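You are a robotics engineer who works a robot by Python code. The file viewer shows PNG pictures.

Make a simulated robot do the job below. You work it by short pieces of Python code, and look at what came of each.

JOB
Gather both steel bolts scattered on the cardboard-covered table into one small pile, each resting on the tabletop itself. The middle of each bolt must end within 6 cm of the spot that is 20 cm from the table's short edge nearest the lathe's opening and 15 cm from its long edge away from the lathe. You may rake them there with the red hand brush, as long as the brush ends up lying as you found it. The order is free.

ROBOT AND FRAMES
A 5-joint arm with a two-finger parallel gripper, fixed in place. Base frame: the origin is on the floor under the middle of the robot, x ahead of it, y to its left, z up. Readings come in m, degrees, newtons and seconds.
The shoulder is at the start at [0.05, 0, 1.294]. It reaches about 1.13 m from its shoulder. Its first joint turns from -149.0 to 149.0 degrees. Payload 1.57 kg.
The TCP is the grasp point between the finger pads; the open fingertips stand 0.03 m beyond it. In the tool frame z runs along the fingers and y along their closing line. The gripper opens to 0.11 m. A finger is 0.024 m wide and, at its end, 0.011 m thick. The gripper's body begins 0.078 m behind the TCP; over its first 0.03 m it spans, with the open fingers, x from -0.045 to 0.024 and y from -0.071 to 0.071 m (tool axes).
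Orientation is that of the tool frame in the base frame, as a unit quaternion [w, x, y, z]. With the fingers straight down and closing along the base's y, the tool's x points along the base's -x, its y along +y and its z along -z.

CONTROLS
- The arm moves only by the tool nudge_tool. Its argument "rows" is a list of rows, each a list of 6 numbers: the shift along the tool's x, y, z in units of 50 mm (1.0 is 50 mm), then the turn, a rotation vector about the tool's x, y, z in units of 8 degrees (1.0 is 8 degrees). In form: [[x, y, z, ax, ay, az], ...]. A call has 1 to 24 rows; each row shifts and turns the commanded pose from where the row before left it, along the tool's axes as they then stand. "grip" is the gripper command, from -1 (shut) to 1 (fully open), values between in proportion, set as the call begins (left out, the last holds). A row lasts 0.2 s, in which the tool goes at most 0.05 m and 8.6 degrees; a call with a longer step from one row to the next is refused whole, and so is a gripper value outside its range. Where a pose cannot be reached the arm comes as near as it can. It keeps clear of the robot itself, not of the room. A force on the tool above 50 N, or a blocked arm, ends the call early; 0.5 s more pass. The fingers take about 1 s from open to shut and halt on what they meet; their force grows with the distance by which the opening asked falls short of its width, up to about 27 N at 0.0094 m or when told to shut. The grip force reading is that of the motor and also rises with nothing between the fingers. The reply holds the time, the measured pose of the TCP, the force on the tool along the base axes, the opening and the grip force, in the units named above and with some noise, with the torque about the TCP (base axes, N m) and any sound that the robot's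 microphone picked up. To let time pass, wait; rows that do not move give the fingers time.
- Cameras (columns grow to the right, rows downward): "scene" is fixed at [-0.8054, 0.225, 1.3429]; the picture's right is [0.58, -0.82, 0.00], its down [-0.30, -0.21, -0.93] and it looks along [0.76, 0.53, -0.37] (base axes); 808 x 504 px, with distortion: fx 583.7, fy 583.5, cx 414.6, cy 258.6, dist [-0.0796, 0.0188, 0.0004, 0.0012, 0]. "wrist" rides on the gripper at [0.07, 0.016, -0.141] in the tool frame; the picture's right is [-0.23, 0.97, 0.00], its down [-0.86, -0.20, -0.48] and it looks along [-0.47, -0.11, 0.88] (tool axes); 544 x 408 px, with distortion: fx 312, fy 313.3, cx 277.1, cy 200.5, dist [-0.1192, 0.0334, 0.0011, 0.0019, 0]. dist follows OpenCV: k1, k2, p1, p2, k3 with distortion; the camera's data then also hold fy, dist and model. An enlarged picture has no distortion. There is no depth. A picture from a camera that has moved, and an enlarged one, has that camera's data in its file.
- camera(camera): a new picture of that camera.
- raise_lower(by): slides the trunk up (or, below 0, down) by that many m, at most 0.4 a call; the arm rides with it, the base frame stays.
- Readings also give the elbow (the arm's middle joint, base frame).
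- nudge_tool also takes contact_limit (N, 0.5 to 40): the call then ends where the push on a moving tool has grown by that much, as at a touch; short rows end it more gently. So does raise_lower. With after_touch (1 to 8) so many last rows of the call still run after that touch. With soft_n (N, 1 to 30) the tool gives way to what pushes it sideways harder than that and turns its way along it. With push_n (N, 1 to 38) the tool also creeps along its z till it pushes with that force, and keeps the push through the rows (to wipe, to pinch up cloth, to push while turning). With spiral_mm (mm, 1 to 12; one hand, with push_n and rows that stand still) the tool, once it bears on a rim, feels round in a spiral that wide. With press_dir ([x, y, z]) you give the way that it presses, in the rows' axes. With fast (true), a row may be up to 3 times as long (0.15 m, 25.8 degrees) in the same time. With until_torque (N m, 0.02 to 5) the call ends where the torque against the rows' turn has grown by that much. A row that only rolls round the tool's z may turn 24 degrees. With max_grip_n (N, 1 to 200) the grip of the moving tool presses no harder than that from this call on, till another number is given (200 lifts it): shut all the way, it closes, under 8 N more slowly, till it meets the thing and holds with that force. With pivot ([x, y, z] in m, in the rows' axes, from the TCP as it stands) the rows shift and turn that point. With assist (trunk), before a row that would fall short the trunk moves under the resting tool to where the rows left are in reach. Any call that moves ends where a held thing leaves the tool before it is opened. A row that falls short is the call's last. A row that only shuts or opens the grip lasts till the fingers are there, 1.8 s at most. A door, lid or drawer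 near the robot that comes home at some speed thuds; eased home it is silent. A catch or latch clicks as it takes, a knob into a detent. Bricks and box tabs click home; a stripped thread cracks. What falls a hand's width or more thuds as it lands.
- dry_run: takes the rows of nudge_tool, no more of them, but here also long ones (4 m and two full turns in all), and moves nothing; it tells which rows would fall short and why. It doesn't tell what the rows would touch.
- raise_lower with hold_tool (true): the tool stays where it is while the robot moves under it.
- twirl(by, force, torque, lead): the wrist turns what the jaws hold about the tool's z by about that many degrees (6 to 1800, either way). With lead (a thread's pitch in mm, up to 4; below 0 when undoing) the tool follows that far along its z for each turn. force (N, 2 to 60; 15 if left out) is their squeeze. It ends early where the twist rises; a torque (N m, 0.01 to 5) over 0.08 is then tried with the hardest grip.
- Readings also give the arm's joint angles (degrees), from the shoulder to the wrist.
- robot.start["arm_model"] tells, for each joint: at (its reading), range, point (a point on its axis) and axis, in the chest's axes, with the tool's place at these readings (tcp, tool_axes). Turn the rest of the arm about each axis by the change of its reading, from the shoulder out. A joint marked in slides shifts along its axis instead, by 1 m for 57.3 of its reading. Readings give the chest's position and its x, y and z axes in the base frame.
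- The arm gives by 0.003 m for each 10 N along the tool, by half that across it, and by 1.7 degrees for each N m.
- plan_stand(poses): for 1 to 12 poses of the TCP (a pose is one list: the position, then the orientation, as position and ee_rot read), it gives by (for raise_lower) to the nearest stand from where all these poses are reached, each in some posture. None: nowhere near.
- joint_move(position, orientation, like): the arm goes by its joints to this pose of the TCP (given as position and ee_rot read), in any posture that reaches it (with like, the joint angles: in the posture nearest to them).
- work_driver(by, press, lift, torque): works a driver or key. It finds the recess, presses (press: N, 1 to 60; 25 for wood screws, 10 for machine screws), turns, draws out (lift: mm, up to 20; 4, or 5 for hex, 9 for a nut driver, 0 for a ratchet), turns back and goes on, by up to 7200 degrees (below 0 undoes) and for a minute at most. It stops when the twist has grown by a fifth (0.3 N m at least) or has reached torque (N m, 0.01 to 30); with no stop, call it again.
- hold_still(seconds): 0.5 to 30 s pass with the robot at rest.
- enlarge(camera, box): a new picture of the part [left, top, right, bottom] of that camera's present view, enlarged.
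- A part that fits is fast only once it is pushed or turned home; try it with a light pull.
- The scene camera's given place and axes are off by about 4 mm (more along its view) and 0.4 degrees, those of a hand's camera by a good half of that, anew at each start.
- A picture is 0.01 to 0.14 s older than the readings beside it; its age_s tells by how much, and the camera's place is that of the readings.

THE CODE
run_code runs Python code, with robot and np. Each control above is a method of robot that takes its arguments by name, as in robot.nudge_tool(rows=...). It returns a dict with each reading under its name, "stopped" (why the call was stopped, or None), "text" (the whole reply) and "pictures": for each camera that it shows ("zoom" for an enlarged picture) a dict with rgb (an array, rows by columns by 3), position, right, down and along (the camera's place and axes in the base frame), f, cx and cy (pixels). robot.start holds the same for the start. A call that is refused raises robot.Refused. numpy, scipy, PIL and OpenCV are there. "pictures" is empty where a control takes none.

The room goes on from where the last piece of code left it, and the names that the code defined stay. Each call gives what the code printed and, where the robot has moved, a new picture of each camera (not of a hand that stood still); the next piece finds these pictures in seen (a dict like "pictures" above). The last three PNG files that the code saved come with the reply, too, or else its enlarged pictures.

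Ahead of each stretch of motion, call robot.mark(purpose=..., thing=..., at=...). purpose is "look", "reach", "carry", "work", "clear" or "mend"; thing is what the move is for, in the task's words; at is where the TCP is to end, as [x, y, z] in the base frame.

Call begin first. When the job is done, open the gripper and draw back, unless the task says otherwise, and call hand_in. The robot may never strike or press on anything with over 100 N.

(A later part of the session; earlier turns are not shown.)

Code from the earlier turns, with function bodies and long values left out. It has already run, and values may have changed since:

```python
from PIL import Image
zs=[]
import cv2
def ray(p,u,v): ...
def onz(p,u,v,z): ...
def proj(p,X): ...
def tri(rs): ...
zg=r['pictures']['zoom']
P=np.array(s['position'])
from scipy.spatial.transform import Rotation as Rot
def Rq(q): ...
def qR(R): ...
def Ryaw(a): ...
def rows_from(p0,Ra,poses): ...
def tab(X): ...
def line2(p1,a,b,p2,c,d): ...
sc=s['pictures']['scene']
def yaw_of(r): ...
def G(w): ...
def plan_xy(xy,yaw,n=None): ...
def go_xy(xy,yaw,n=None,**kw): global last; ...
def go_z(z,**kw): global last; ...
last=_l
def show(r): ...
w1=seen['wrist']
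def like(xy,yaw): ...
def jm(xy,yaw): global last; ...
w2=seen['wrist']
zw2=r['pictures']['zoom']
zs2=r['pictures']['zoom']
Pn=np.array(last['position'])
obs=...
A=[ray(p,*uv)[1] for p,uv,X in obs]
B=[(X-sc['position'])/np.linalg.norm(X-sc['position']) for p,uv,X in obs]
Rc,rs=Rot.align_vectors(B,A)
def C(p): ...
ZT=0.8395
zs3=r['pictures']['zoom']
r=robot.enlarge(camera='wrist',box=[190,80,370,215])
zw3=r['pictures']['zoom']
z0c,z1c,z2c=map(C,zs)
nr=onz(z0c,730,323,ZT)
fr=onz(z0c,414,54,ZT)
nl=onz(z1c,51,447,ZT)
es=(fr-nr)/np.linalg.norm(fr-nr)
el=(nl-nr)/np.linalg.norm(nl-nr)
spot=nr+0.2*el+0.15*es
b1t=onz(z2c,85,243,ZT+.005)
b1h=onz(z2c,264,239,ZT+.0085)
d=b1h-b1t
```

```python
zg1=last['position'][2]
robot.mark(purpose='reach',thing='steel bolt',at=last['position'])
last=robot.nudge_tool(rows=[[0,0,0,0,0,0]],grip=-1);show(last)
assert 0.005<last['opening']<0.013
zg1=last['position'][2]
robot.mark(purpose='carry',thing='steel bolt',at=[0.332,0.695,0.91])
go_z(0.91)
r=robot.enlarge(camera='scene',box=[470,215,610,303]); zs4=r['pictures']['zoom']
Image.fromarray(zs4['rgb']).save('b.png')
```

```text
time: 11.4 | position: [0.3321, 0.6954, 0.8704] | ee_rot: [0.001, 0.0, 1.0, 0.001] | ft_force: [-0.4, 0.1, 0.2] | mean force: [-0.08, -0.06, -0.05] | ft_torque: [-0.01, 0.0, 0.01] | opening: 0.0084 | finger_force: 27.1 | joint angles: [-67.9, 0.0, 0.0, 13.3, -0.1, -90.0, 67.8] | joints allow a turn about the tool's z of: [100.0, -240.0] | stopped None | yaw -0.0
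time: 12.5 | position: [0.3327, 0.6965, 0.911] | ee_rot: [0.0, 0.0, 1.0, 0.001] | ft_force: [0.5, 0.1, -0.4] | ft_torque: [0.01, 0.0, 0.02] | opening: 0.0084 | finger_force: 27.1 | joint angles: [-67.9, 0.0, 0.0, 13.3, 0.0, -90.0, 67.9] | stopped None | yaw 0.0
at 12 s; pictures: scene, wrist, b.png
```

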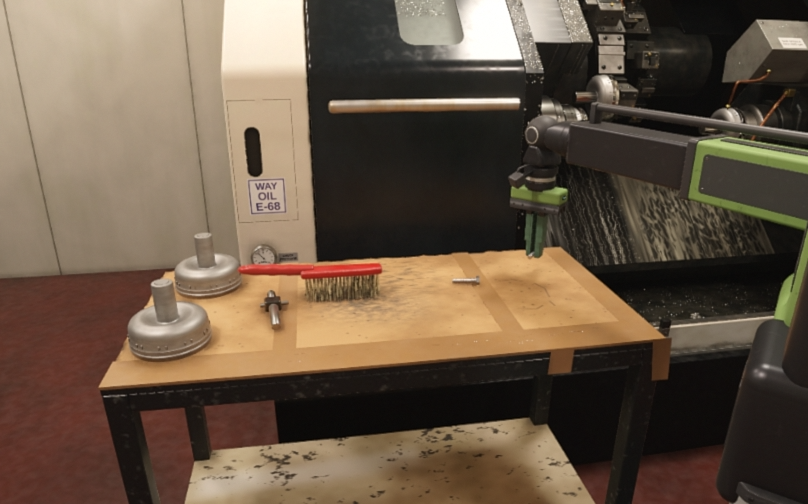

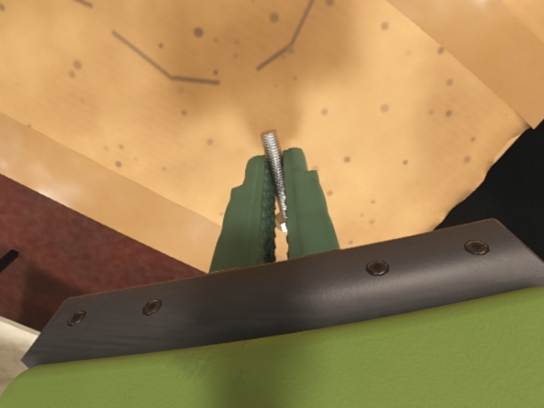

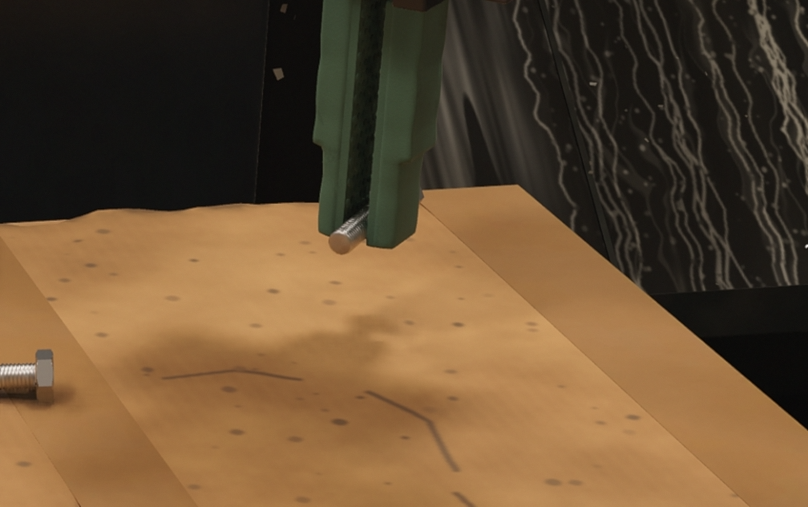

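```python
hd=np.array([np.cos(np.radians(-45)),np.sin(np.radians(-45)),0])
p1=spot-0.0145*es-0.004*hd
robot.mark(purpose='carry',thing='steel bolt',at=[float(p1[0]),float(p1[1]),zg1])
jm(p1,-45)
assert last['opening']>0.005 and np.linalg.norm(np.array(last['position'][:2])-p1[:2])<0.008
go_z(zg1,contact_limit=3)
r=robot.enlarge(camera='scene',box=[440,250,580,338]); zs5=r['pictures']['zoom']
Image.fromarray(zs5['rgb']).save('b.png')
```

```text
time: 14.5 | position: [0.1432, 0.6175, 0.9097] | ee_rot: [-0.001, 0.378, 0.926, 0.001] | ft_force: [0.0, 0.4, -0.2] | ft_torque: [0.01, 0.01, 0.02] | opening: 0.0 | finger_force: 21.2 | joint angles: [-81.3, 0.0, 0.0, 5.9, 0.1, -89.8, 125.7] | stopped: the held thing left the tool; the commanded pose is now the measured one | stopped the held thing left the tool; the commanded pose is now the measured one | yaw -44.41
Traceback (most recent call last):
  File "code14", line 5, in <module>
    assert last['opening']>0.005 and np.linalg.norm(np.array(last['position'][:2])-p1[:2])<0.008
           ^^^^^^^^^^^^^^^^^^^^^^^^^^^^^^^^^^^^^^^^^^^^^^^^^^^^^^^^^^^^^^^^^^^^^^^^^^^^^^^^^^^^^
AssertionError
at 14 s; pictures: scene, wrist
```

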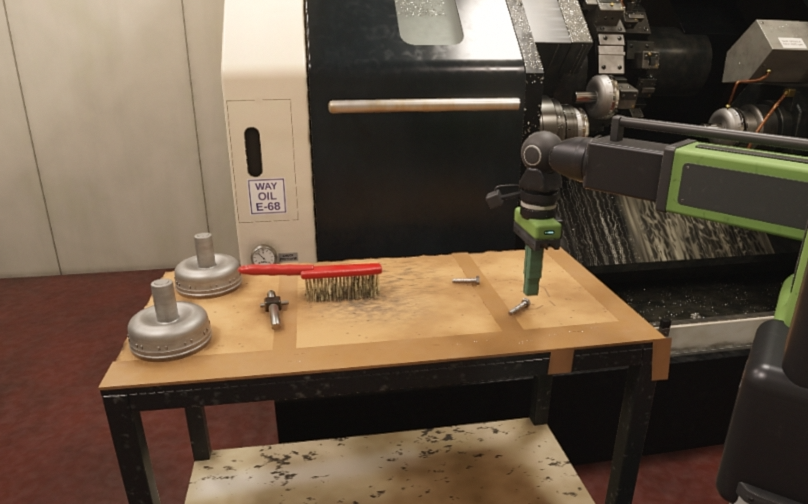

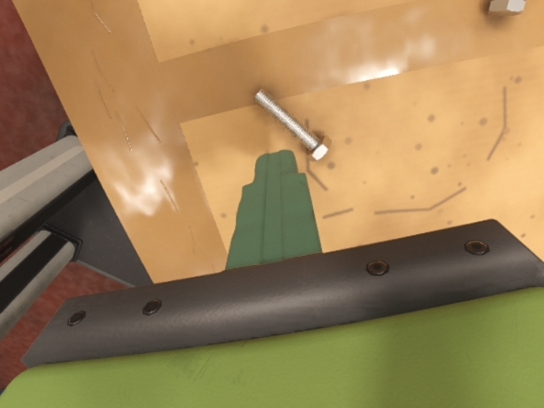

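```python
w4=seen['wrist']
r=robot.enlarge(camera='scene',box=[440,250,580,338]); zs5=r['pictures']['zoom']
r=robot.enlarge(camera='wrist',box=[210,65,370,185]); zw5=r['pictures']['zoom']
def draw(p,name,pts=()):
    im=np.ascontiguousarray(p['rgb']).copy()
    for a in np.linspace(0,2*np.pi,60):
        u=proj(p,spot+0.06*np.array([np.cos(a),np.sin(a),0]));cv2.circle(im,(int(u[0]),int(u[1])),1,(0,0,255),-1)
    for X in (spot,)+tuple(pts):
        u=proj(p,X);cv2.drawMarker(im,(int(u[0]),int(u[1])),(0,0,255),markerSize=10)
    Image.fromarray(im).save(name)
draw(C(zs5),'b.png');draw(zw5,'a.png');draw(w4,'c.png')
t=onz(w4,257,95,ZT+.005);h=onz(w4,321,153,ZT+.0085);d=h-t;m=(t+h)/2
print(t,h,m,np.linalg.norm(d),np.degrees(np.arctan2(d[1],d[0])),tab(m),np.linalg.norm((m-spot)[:2]))
print('near edge',[tab(onz(w4,*uv,ZT)) for uv in((12,0),(80,142),(152,283))])
```

```text
[0.1122 0.642  0.8445] [0.1692 0.6329 0.848 ] [0.1407 0.6374 0.8462] 0.0578513834720414 -9.04328677074092 [0.2201 0.1485 0.8462] 0.020099660651931806
near edge [array([ 0.3361, -0.0043,  0.8395]), array([ 0.2412, -0.0042,  0.8395]), array([ 0.1027, -0.0049,  0.8395])]
at 14 s; pictures: b.png, a.png, c.png
```

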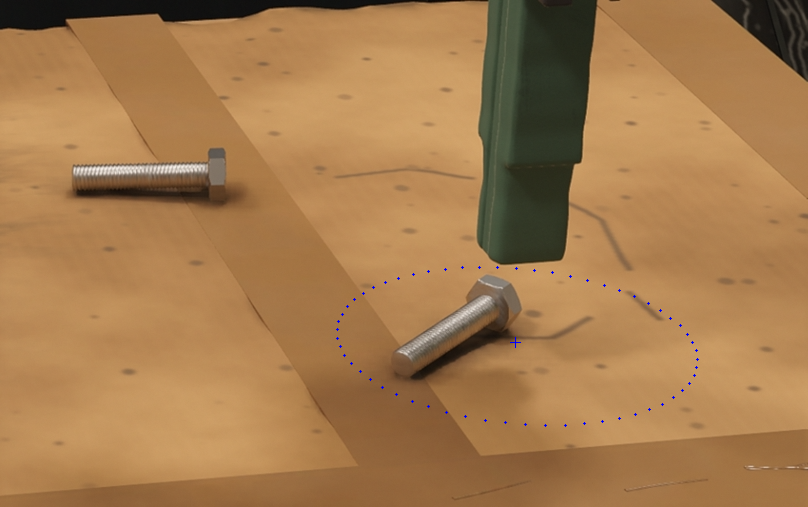

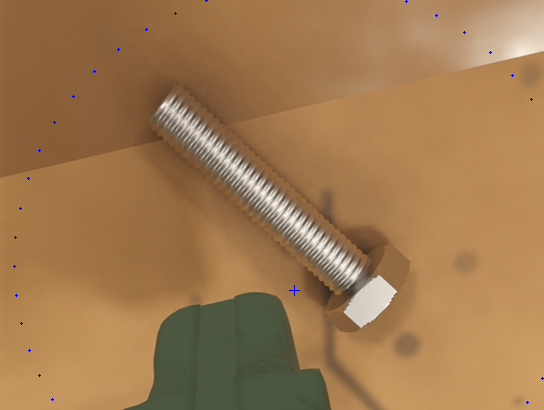

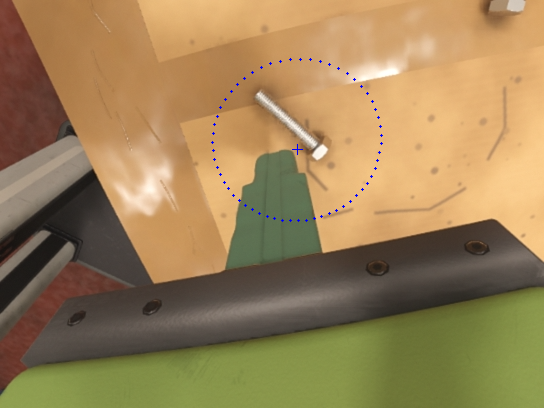

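```python
A_t=onz(zw5,165,104,ZT+.005);A_h=onz(zw5,375,295,ZT+.0085);A_m=(A_t+A_h)/2;print(A_t,A_h,A_m)
for a,b in(((223,78),(465,188)),((179,73),(430,209)),((127,32),(375,212)),((259,66),(488,159)),((205,32),(435,165)),((274,19),(475,110))):
    print(tri([ray(w2,*a),ray(w4,*b)]))
def at_xy(p,uv,xy):
    o,d=ray(p,*uv);t=((np.array(xy)-o[:2])@d[:2])/(d[:2]@d[:2]);return o+t*d
print('held: tip',at_xy(C(zs4),(339,243),(0.3092,0.6965)),'finger',at_xy(C(zs4),(367,246),(0.3207,0.6915)))
print('down: tip',at_xy(C(zs3),(341,342),(0.3088,0.6944)),'finger',at_xy(C(zs3),(401,352),(0.3201,0.6734)))
print('second bolt head in w4',onz(w4,508,5,ZT+.01))
r=robot.enlarge(camera='scene',box=[425,255,505,305]); zs6=r['pictures']['zoom']
Image.fromarray(zs6['rgb']).save('b.png')
Image.fromarray(zs4['rgb'][170:280,290:460]).resize((850,550),Image.BICUBIC).save('a.png')
```

```text
[0.1125 0.6431 0.8445] [0.1684 0.6345 0.848 ] [0.1404 0.6388 0.8462]
(array([0.2796, 0.6705, 0.8455]), [np.float64(3.073185334234827e-05), np.float64(3.0731853342396367e-05)])
(array([0.2686, 0.6421, 0.8466]), [np.float64(0.00028260366367137185), np.float64(0.0002826036636713238)])
(array([0.234 , 0.6161, 0.8452]), [np.float64(0.00029030837271103426), np.float64(0.0002903083727109551)])
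(array([0.278 , 0.6968, 0.8438]), [np.float64(0.00011003121195428823), np.float64(0.00011003121195431883)])
(array([0.2477, 0.6688, 0.8432]), [np.float64(0.0018555187543175436), np.float64(0.0018555187543175084)])
(array([0.2505, 0.7158, 0.831 ]), [np.float64(0.002329475313613218), np.float64(0.0023294753136131846)])
held: tip [0.3082 0.6989 0.884 ] finger [0.3203 0.6925 0.8803]
down: tip [0.3085 0.695  0.8438] finger [0.3195 0.6749 0.8408]
second bolt head in w4 [0.2076 0.7695 0.8495]
at 14 s; pictures: b.png, a.png
```

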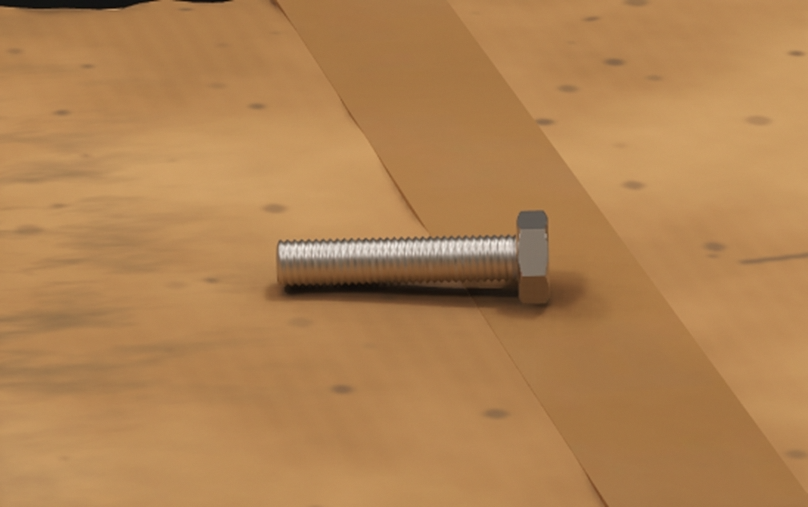

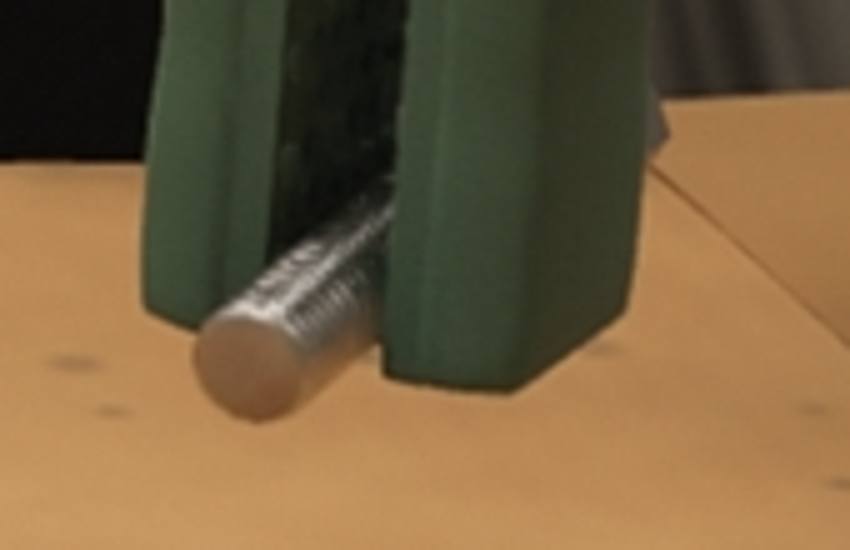

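```python
import time
def ok(rows): return 'every row' in robot.dry_run(rows=rows)['text']
def window(pre):
    out=[]
    for sg in(1,-1):
        lo,hi=0,0.006
        for i in range(8):
            m=(lo+hi)/2
            if ok(pre+[[0,0,sg*m/.05,0,0,0]]): lo=m
            else: hi=m
        out.append(sg*lo)
    return np.array(out)*1000
t0=time.time()
print('here',window([]),time.time()-t0)
print('y+.15',window([[0,1,0,0,0,0]]*3))
print('x+.15',window([[1,0,0,0,0,0]]*3))
print('x-.1',window([[-1,0,0,0,0,0]]*2))
B_m=np.array([0.1930,0.7905])
rows=plan_xy(B_m,30.2);print(len(rows),ok(rows),window(rows))
```

```text
here [ 3.2344 -2.7422] 1.1019327640533447
y+.15 [ 3.1406 -2.6484]
x+.15 [ 3.2344 -2.6484]
x-.1 [ 3.2344 -2.6484]
16 True [ 4.6406 -1.3359]
at 14 s; pictures: scene, wrist
```

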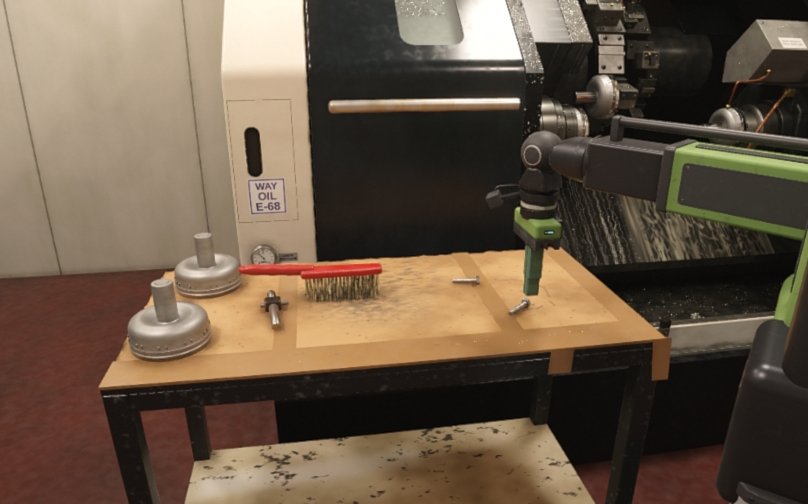

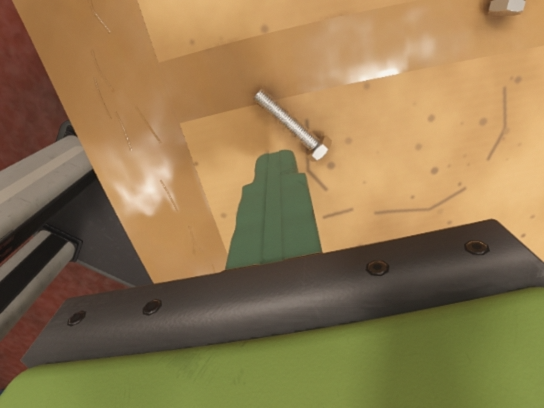

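```python
for k in range(2,17,2): print(k,window(rows[:k]))
print(window([[0,0,0,0,0,-1]]*9))
print(np.array(rows))
```

```text
2 [ 2.9297 -2.9297]
4 [ 2.5313 -3.3281]
6 [ 2.5313 -3.3281]
8 [ 2.9297 -3.0469]
10 [ 3.1406 -2.8359]
12 [ 3.8438 -2.1328]
14 [ 4.4297 -1.5469]
16 [ 4.6406 -1.3359]
[ 2.8359 -3.1406]
[[ 0.0192  0.0356  0.      0.      0.     -0.1047]
 [ 0.0528  0.1013  0.      0.      0.     -0.296 ]
 [ 0.0755  0.1607  0.      0.      0.     -0.4599]
 [ 0.0843  0.2143  0.      0.      0.     -0.5966]
 [ 0.0783  0.261   0.      0.      0.     -0.7059]
 [ 0.0583  0.2985  0.      0.      0.     -0.7878]
 [ 0.0269  0.3241  0.      0.      0.     -0.8425]
 [-0.0117  0.3356  0.      0.      0.     -0.8698]
 [-0.0523  0.3317  0.      0.      0.     -0.8698]
 [-0.0892  0.3128  0.      0.      0.     -0.8425]
 [-0.1171  0.2807  0.      0.      0.     -0.7878]
 [-0.1319  0.2384  0.      0.      0.     -0.7059]
 [-0.1308  0.1896  0.      0.      0.     -0.5966]
 [-0.1126  0.1373  0.      0.      0.     -0.4599]
 [-0.078   0.0835  0.      0.      0.     -0.296 ]
 [-0.0288  0.0284  0.      0.      0.     -0.1047]]
at 14 s; pictures: scene, wrist
```

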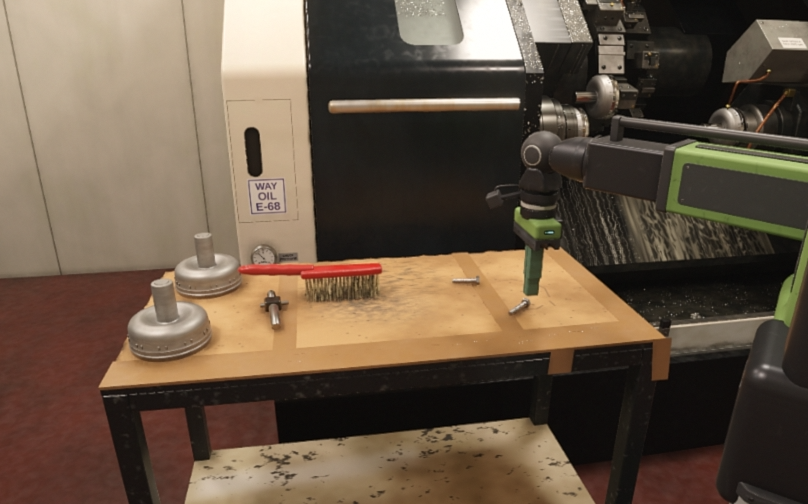

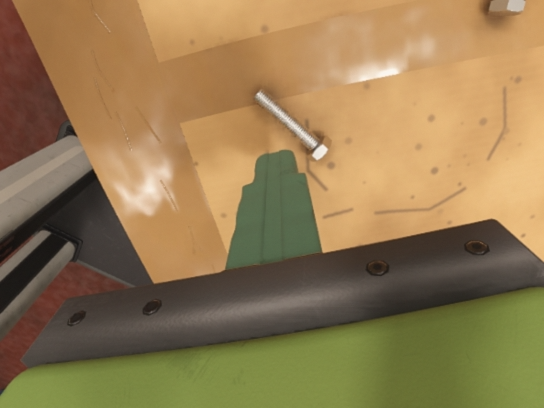

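```python
def trim(rows):
    rows=[list(r) for r in rows]
    for k in range(len(rows)):
        assert ok(rows[:k+1]),k
        w=window(rows[:k+1]); rows[k][2]+=float(w.mean()/1000/.05)
    print('trim mm',np.round(np.array(rows)[:,2]*50,2),'end',window(rows))
    return rows
rows=trim(plan_xy(B_m,30.2,n=14))
robot.mark(purpose='reach',thing='second steel bolt',at=[float(B_m[0]),float(B_m[1]),0.91])
last=robot.nudge_tool(rows=rows,grip=G(0.082));show(last)
r=robot.enlarge(camera='wrist',box=[170,80,390,245]); zw7=r['pictures']['zoom']
Image.fromarray(zw7['rgb']).save('a.png')
```

```text
trim mm [ 0.34 -0.29  0.   -0.4  -0.15  0.2   0.34  0.06  0.06  0.15  0.15  0.34
  0.64 -0.15] end [ 3.0469 -2.8359]
time: 18.0 | position: [0.1941, 0.7898, 0.91] | ee_rot: [0.001, -0.261, 0.965, 0.0] | ft_force: [-1.2, 1.0, -0.2] | ft_torque: [0.01, 0.02, 0.01] | opening: 0.0816 | finger_force: 0.1 | joint angles: [-79.7, 0.0, 0.0, 16.2, -0.1, -90.0, 49.5] | joints allow a turn about the tool's z of: [120.0, -220.0] | stopped None | yaw 30.27
at 18 s; pictures: scene, wrist, a.png
```

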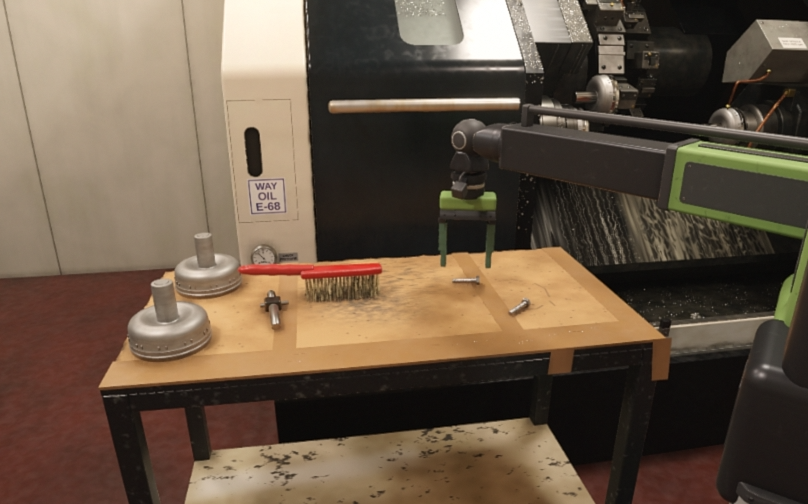

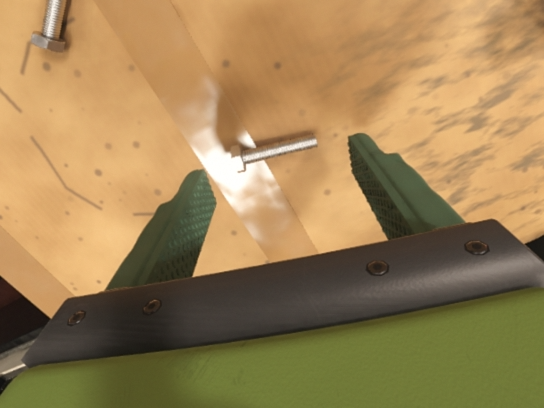

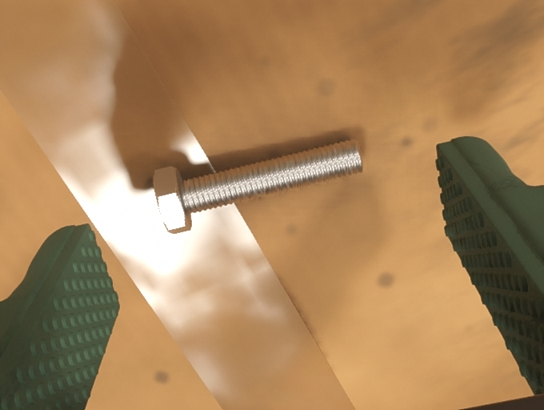

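```python
t=onz(zw7,360,155,ZT+.005);h=onz(zw7,160,202,ZT+.0085);d=h-t
print(t,h,(t+h)/2,np.linalg.norm(d),np.degrees(np.arctan2(d[1],d[0])))
Rn=Rq(last['ee_rot']);Pn=np.array(last['position'])
print('tool frame',Rn.inv().apply(t-Pn),Rn.inv().apply(h-Pn))
print(tri([ray(zw7,360,155),ray(C(zs6),278,264)]),tri([ray(zw7,160,202),ray(C(zs6),549,257)]))
```

```text
[0.1795 0.8129 0.8445] [0.2086 0.7617 0.848 ] [0.194  0.7873 0.8462] 0.059012501500181065 -60.38059609781786
tool frame [0.0011 0.0274 0.0655] [ 0.0018 -0.0316  0.062 ]
(array([0.1792, 0.8136, 0.8444]), [np.float64(0.0007672189908545851), np.float64(0.0007672189908547486)]) (array([0.207 , 0.763 , 0.8492]), [np.float64(0.0016166336951353706), np.float64(0.0016166336951350636)])
at 18 s; pictures: none, as the robot has not moved
```

```python
robot.mark(purpose='reach',thing='second steel bolt',at=[0.194,0.790,0.8695])
go_z(0.8697,contact_limit=3)
r=robot.enlarge(camera='scene',box=[425,255,505,305]); zs8=r['pictures']['zoom']
Image.fromarray(zs8['rgb']).save('b.png')
```

```text
time: 20.9 | position: [0.1941, 0.7904, 0.8716] | ee_rot: [0.001, -0.26, 0.966, 0.0] | ft_force: [0.7, 0.5, 0.6] | ft_torque: [-0.01, -0.02, -0.02] | opening: 0.0816 | finger_force: 0.1 | joint angles: [-79.7, 0.0, 0.0, 16.2, -0.1, -89.9, 49.6] | stopped None | yaw 30.13
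at 21 s; pictures: scene, wrist, b.png
```

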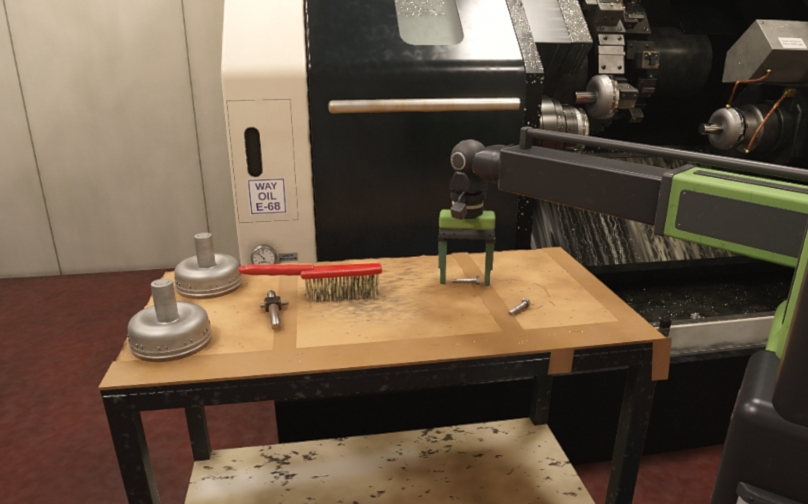

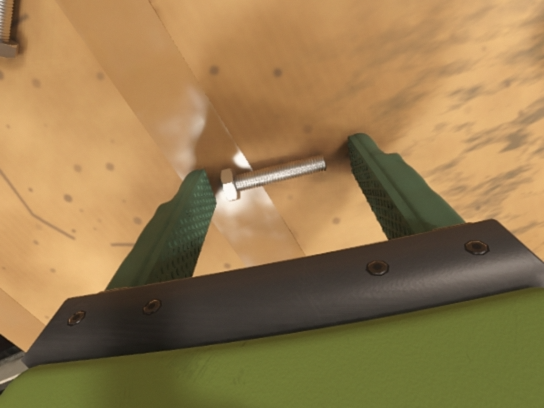

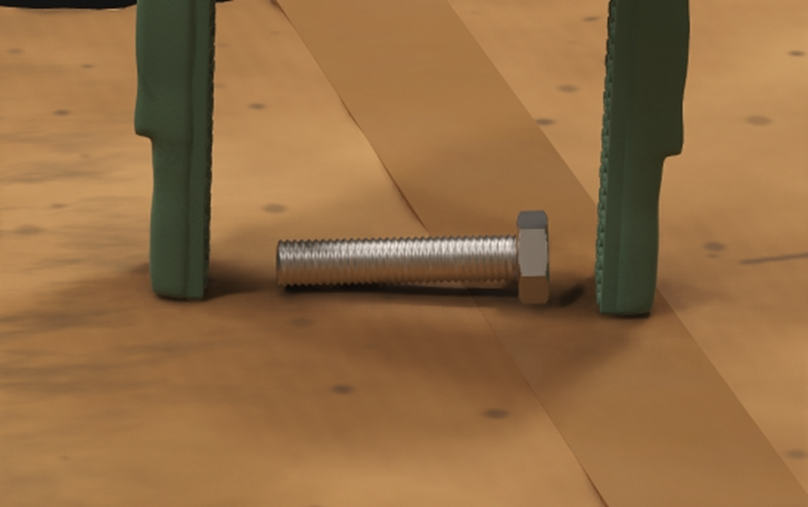

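```python
robot.mark(purpose='reach',thing='second steel bolt',at=[0.194,0.790,0.870])
go_z(last['position'][2]-0.0015,contact_limit=3)
assert last['ft_force'][2]<6
last=robot.nudge_tool(rows=[[0,0,0,0,0,0]],grip=-1,max_grip_n=14);show(last)
assert 0.05<last['opening']<0.06
zg2=last['position'][2]; tr2=last['trunk travel left (down, up)']
robot.mark(purpose='carry',thing='second steel bolt',at=[0.194,0.790,zg2+0.03])
go_z(zg2+0.03)
r=robot.enlarge(camera='scene',box=[425,245,505,295]); zs9=r['pictures']['zoom']
Image.fromarray(zs9['rgb']).save('b.png')
r=robot.enlarge(camera='wrist',box=[190,105,370,240]); zw9=r['pictures']['zoom']
Image.fromarray(zw9['rgb']).save('a.png')
```

```text
time: 21.9 | position: [0.1941, 0.7902, 0.8712] | ee_rot: [0.0, -0.26, 0.966, 0.0] | ft_force: [1.3, 0.4, 3.5] | ft_torque: [0.02, 0.07, -0.01] | opening: 0.0814 | finger_force: 0.0 | joint angles: [-79.7, 0.0, 0.0, 16.2, 0.0, -90.0, 49.5] | stopped: the force on the tool changed by as much as was asked; the commanded pose is now the measured one | stopped the force on the tool changed by as much as was asked; the commanded pose is now the measured one | yaw 30.13
time: 23.4 | position: [0.1943, 0.7904, 0.8712] | ee_rot: [0.0, -0.26, 0.966, 0.0] | ft_force: [0.1, 0.1, 2.4] | mean force: [0.24, -0.11, 2.64] | ft_torque: [-0.01, 0.02, 0.0] | opening: 0.0567 | finger_force: 12.6 | joint angles: [-79.6, 0.0, 0.0, 16.2, 0.0, -90.0, 49.5] | joints allow a turn about the tool's z of: [120.0, -220.0] | stopped None | yaw 30.13
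time: 24.3 | position: [0.1925, 0.7897, 0.9006] | ee_rot: [0.0, -0.26, 0.966, 0.0] | ft_force: [0.6, 0.4, -0.3] | ft_torque: [0.01, -0.03, 0.01] | opening: 0.0567 | finger_force: 12.8 | joint angles: [-79.7, 0.0, 0.0, 16.2, 0.0, -90.0, 49.5] | stopped None | yaw 30.13
at 24 s; pictures: scene, wrist, b.png, a.png
```

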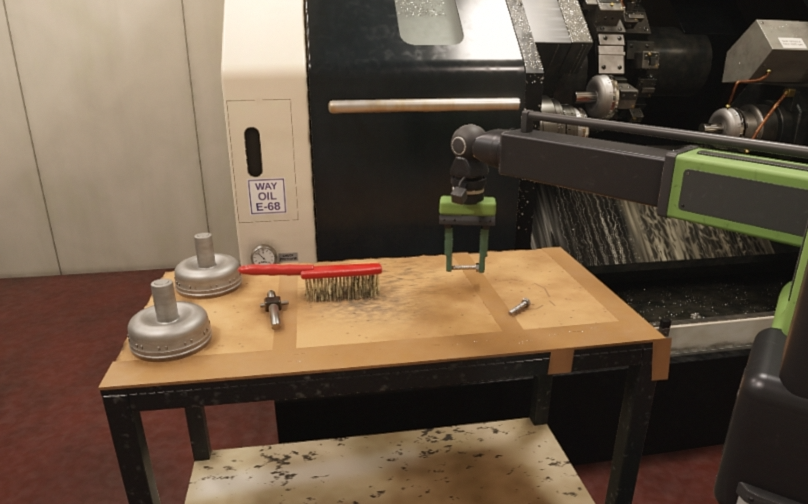

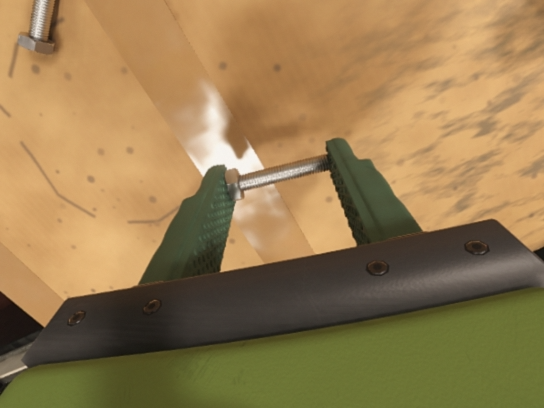

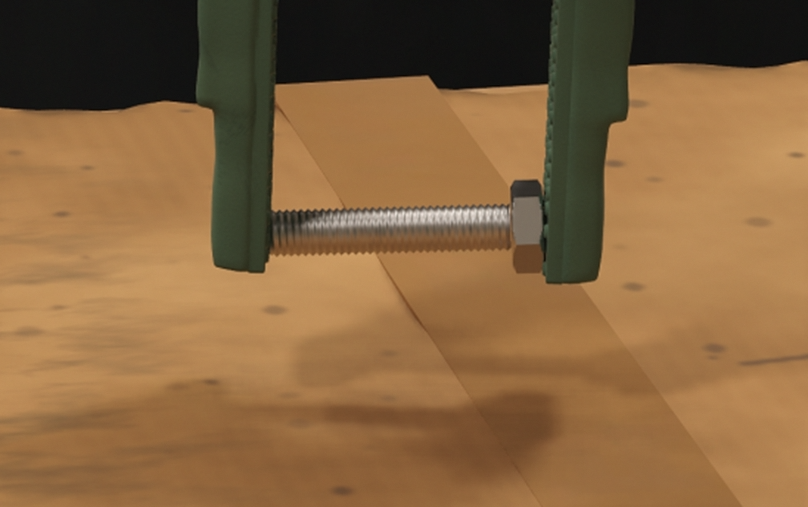

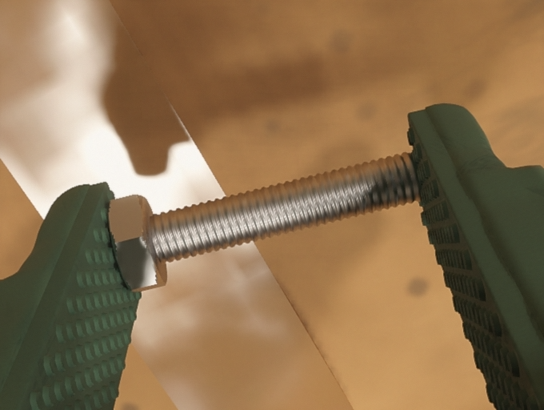

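```python
ax=(A_h-A_t)*[1,1,0];ax/=np.linalg.norm(ax);nn=np.array([ax[1],-ax[0],0])
p2=A_m+0.0235*nn+0.010*ax;yaw2=np.degrees(np.arctan2(ax[1],ax[0]))+90
print(p2,yaw2,np.linalg.norm((p2-spot)[:2]))
rows=trim(plan_xy(p2,yaw2,n=14))
robot.mark(purpose='carry',thing='second steel bolt',at=[float(p2[0]),float(p2[1]),0.872])
last=robot.nudge_tool(rows=rows);show(last)
r=robot.enlarge(camera='wrist',box=[170,90,390,255]); zw10=r['pictures']['zoom']
Image.fromarray(zw10['rgb']).save('a.png')
r=robot.enlarge(camera='scene',box=[480,270,580,333]); zs10=r['pictures']['zoom']
Image.fromarray(zs10['rgb']).save('b.png')
```

```text
[0.1467 0.614  0.8462] 81.26828729084815 0.013720490694872562
trim mm [ 0.25 -0.25 -0.11 -0.46 -0.25  0.06  0.2  -0.06  0.06  0.06  0.11  0.34
  0.55 -0.2 ] end [ 3.0469 -2.9297]
time: 27.5 | position: [0.1459, 0.6151, 0.8997] | ee_rot: [0.001, -0.651, 0.759, 0.0] | ft_force: [0.3, -0.3, -0.3] | ft_torque: [0.02, -0.02, -0.07] | opening: 0.0567 | finger_force: 12.9 | joint angles: [-81.1, 0.0, 0.0, 5.9, -0.1, -90.0, -0.2] | joints allow a turn about the tool's z of: [170.0, -170.0] | stopped None | yaw 81.24
at 28 s; pictures: scene, wrist, a.png, b.png
```

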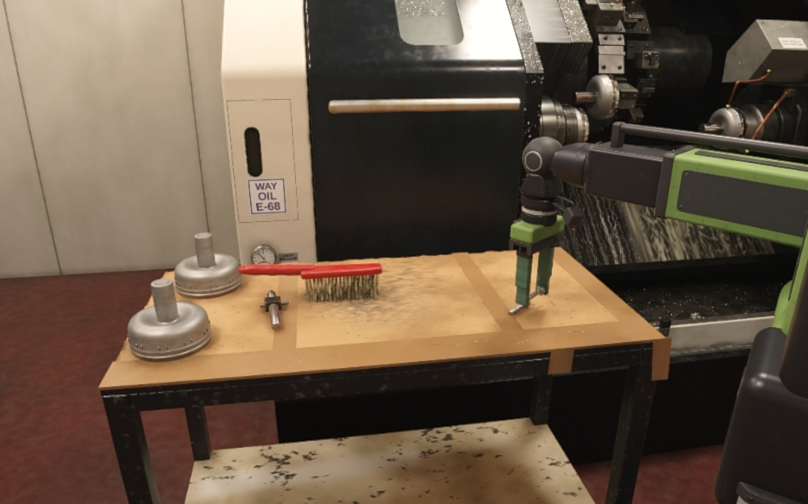

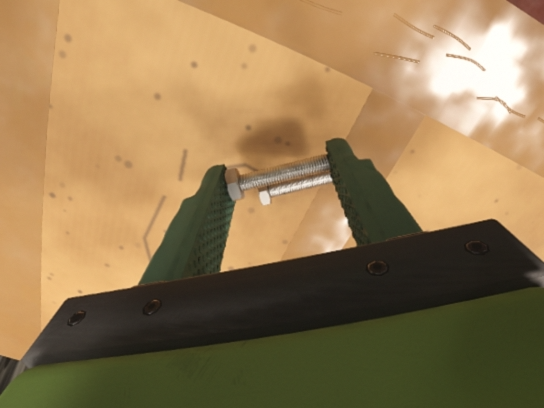

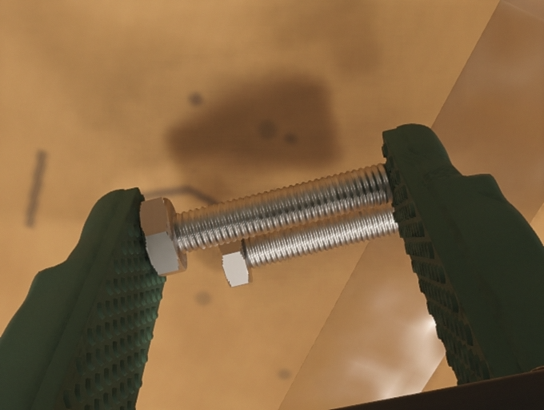

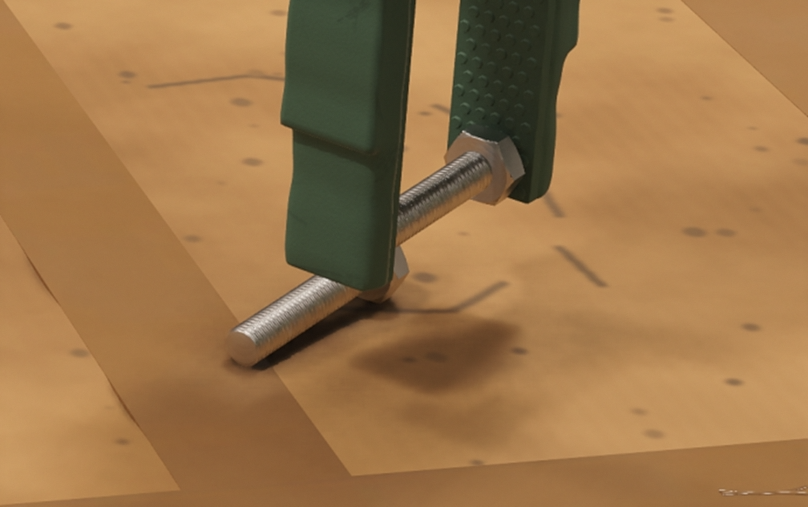

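```python
Rn=Rq(last['ee_rot']);Pn=np.array(last['position'])
a=Rn.inv().apply(onz(zw10,396,220,ZT+.006)-Pn);b=Rn.inv().apply(onz(zw10,235,269,ZT+.017)-Pn);print(a,b)
assert a[0]<-0.019 and b[0]<-0.018
robot.mark(purpose='carry',thing='second steel bolt',at=[0.146,0.615,0.870])
go_z(0.8700,contact_limit=2.5)
r=robot.enlarge(camera='scene',box=[480,270,580,333]); zs11=r['pictures']['zoom']
Image.fromarray(zs11['rgb']).save('b.png')
```

```text
[-0.0249  0.0325  0.0542] [-0.0243 -0.0147  0.0433]
time: 30.0 | position: [0.1464, 0.615, 0.8699] | ee_rot: [0.001, -0.651, 0.759, 0.0] | ft_force: [0.3, 0.6, -0.2] | ft_torque: [0.03, 0.01, 0.01] | opening: 0.0567 | finger_force: 13.0 | joint angles: [-81.1, 0.0, 0.0, 5.8, -0.1, -89.9, -0.2] | stopped None | yaw 81.24
at 30 s; pictures: scene, wrist, b.png
```

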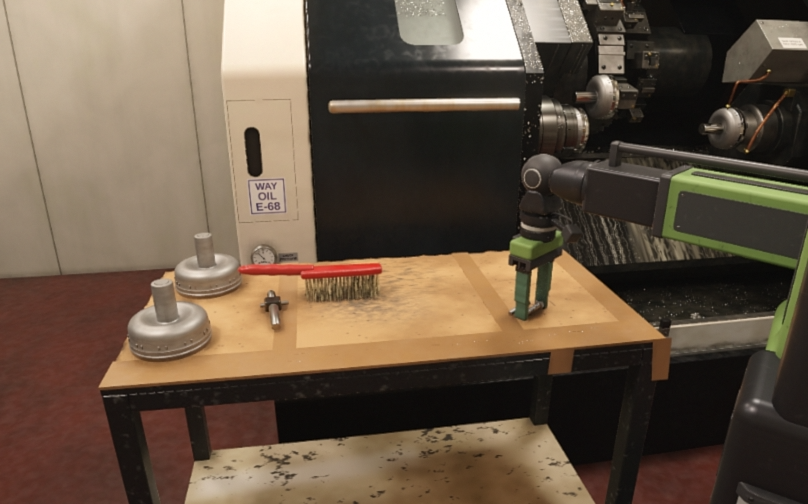

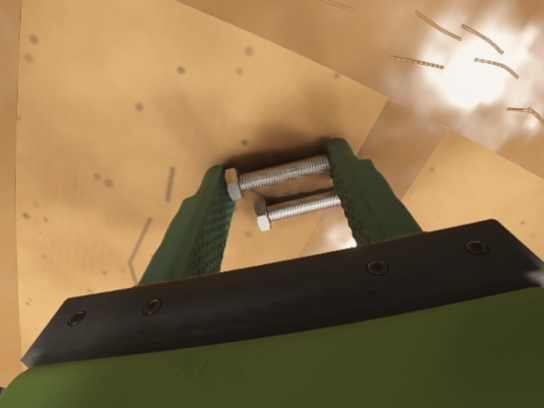

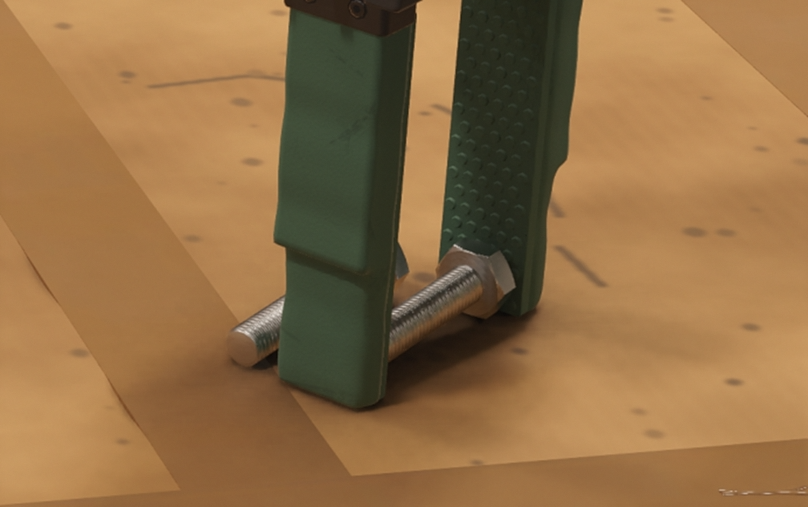

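```python
robot.mark(purpose='clear',thing='second steel bolt',at=[0.146,0.615,1.03])
last=robot.nudge_tool(rows=[[0,0,0,0,0,0]],grip=1);show(last)
assert last['opening']>0.075
go_z(1.03)
r=robot.enlarge(camera='scene',box=[470,270,580,339]); zs12=r['pictures']['zoom']
draw(C(zs12),'b.png')
r=robot.enlarge(camera='wrist',box=[190,45,370,180]); zw12=r['pictures']['zoom']
draw(zw12,'a.png')
```

```text
time: 30.7 | position: [0.1479, 0.6159, 0.8703] | ee_rot: [0.001, -0.651, 0.759, 0.0] | ft_force: [0.3, 0.8, 0.3] | mean force: [-0.15, 0.05, -0.18] | ft_torque: [0.01, -0.04, 0.02] | opening: 0.1102 | finger_force: 0.0 | joint angles: [-81.1, 0.0, 0.0, 5.9, -0.1, -90.0, -0.3] | joints allow a turn about the tool's z of: [170.0, -170.0] | stopped None | yaw 81.24
time: 33.0 | position: [0.1462, 0.6154, 1.0291] | ee_rot: [0.001, -0.651, 0.759, 0.0] | ft_force: [0.3, -0.2, 0.0] | ft_torque: [-0.04, 0.0, -0.02] | opening: 0.1102 | finger_force: 0.0 | joint angles: [-81.1, 0.0, 0.0, 5.9, -0.1, -90.0, -0.2] | stopped None | yaw 81.24
at 33 s; pictures: scene, wrist, b.png, a.png
```

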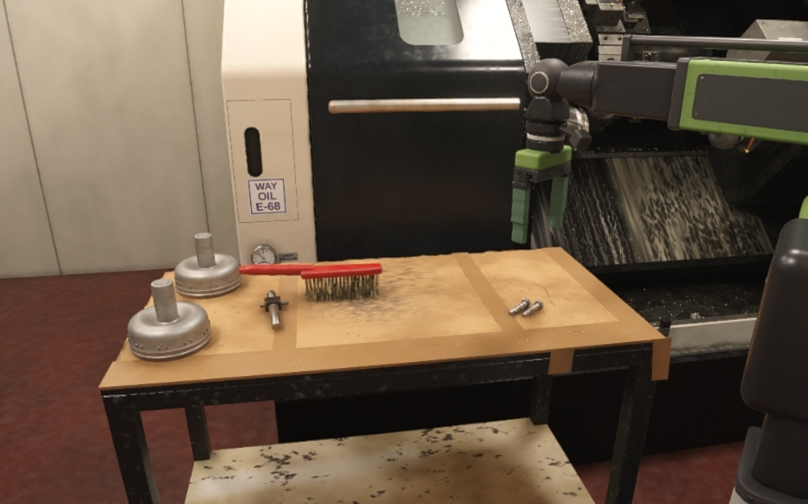

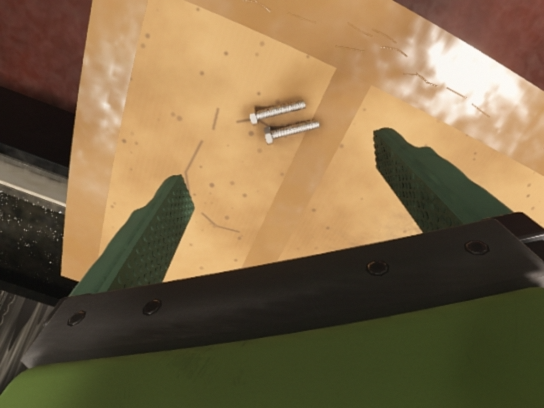

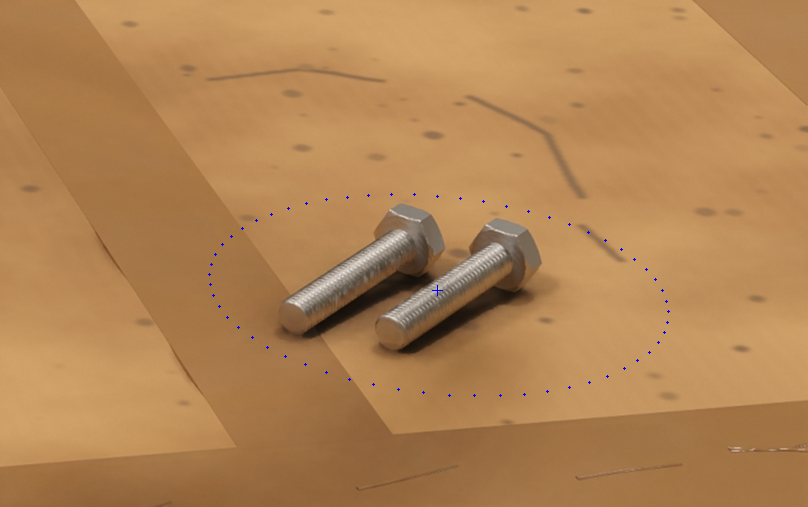

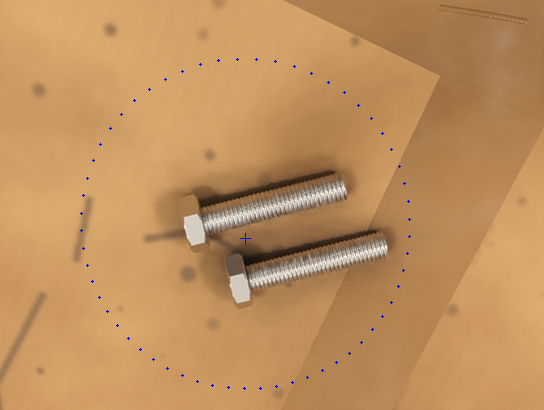

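```python
w=seen['wrist']
def dist(X,a,b):
    a=onz(w,*a,ZT);b=onz(w,*b,ZT);d=(b-a)/np.linalg.norm(b-a);return abs(np.cross(d,X-a)[2])
for t,h in(((346,185),(184,223)),((386,243),(229,282))):
    m=(onz(zw12,*t,ZT+.005)+onz(zw12,*h,ZT+.0085))/2
    ds=dist(m,(92,0),(61,273));dl=dist(m,(394,0),(543,86))
    print(m,'short',round(ds,3),'long',round(dl,3),'off',round(np.hypot(ds-.2,dl-.15),3),round(np.linalg.norm((m-spot)[:2]),3))
```

```text
[0.1444 0.6141 0.8462] short 0.207 long 0.138 off 0.014 0.015
[0.1378 0.6393 0.8462] short 0.229 long 0.151 off 0.029 0.023
at 33 s; pictures: none, as the robot has not moved
```

Request:
hand_in()

```text
Handed in.
```

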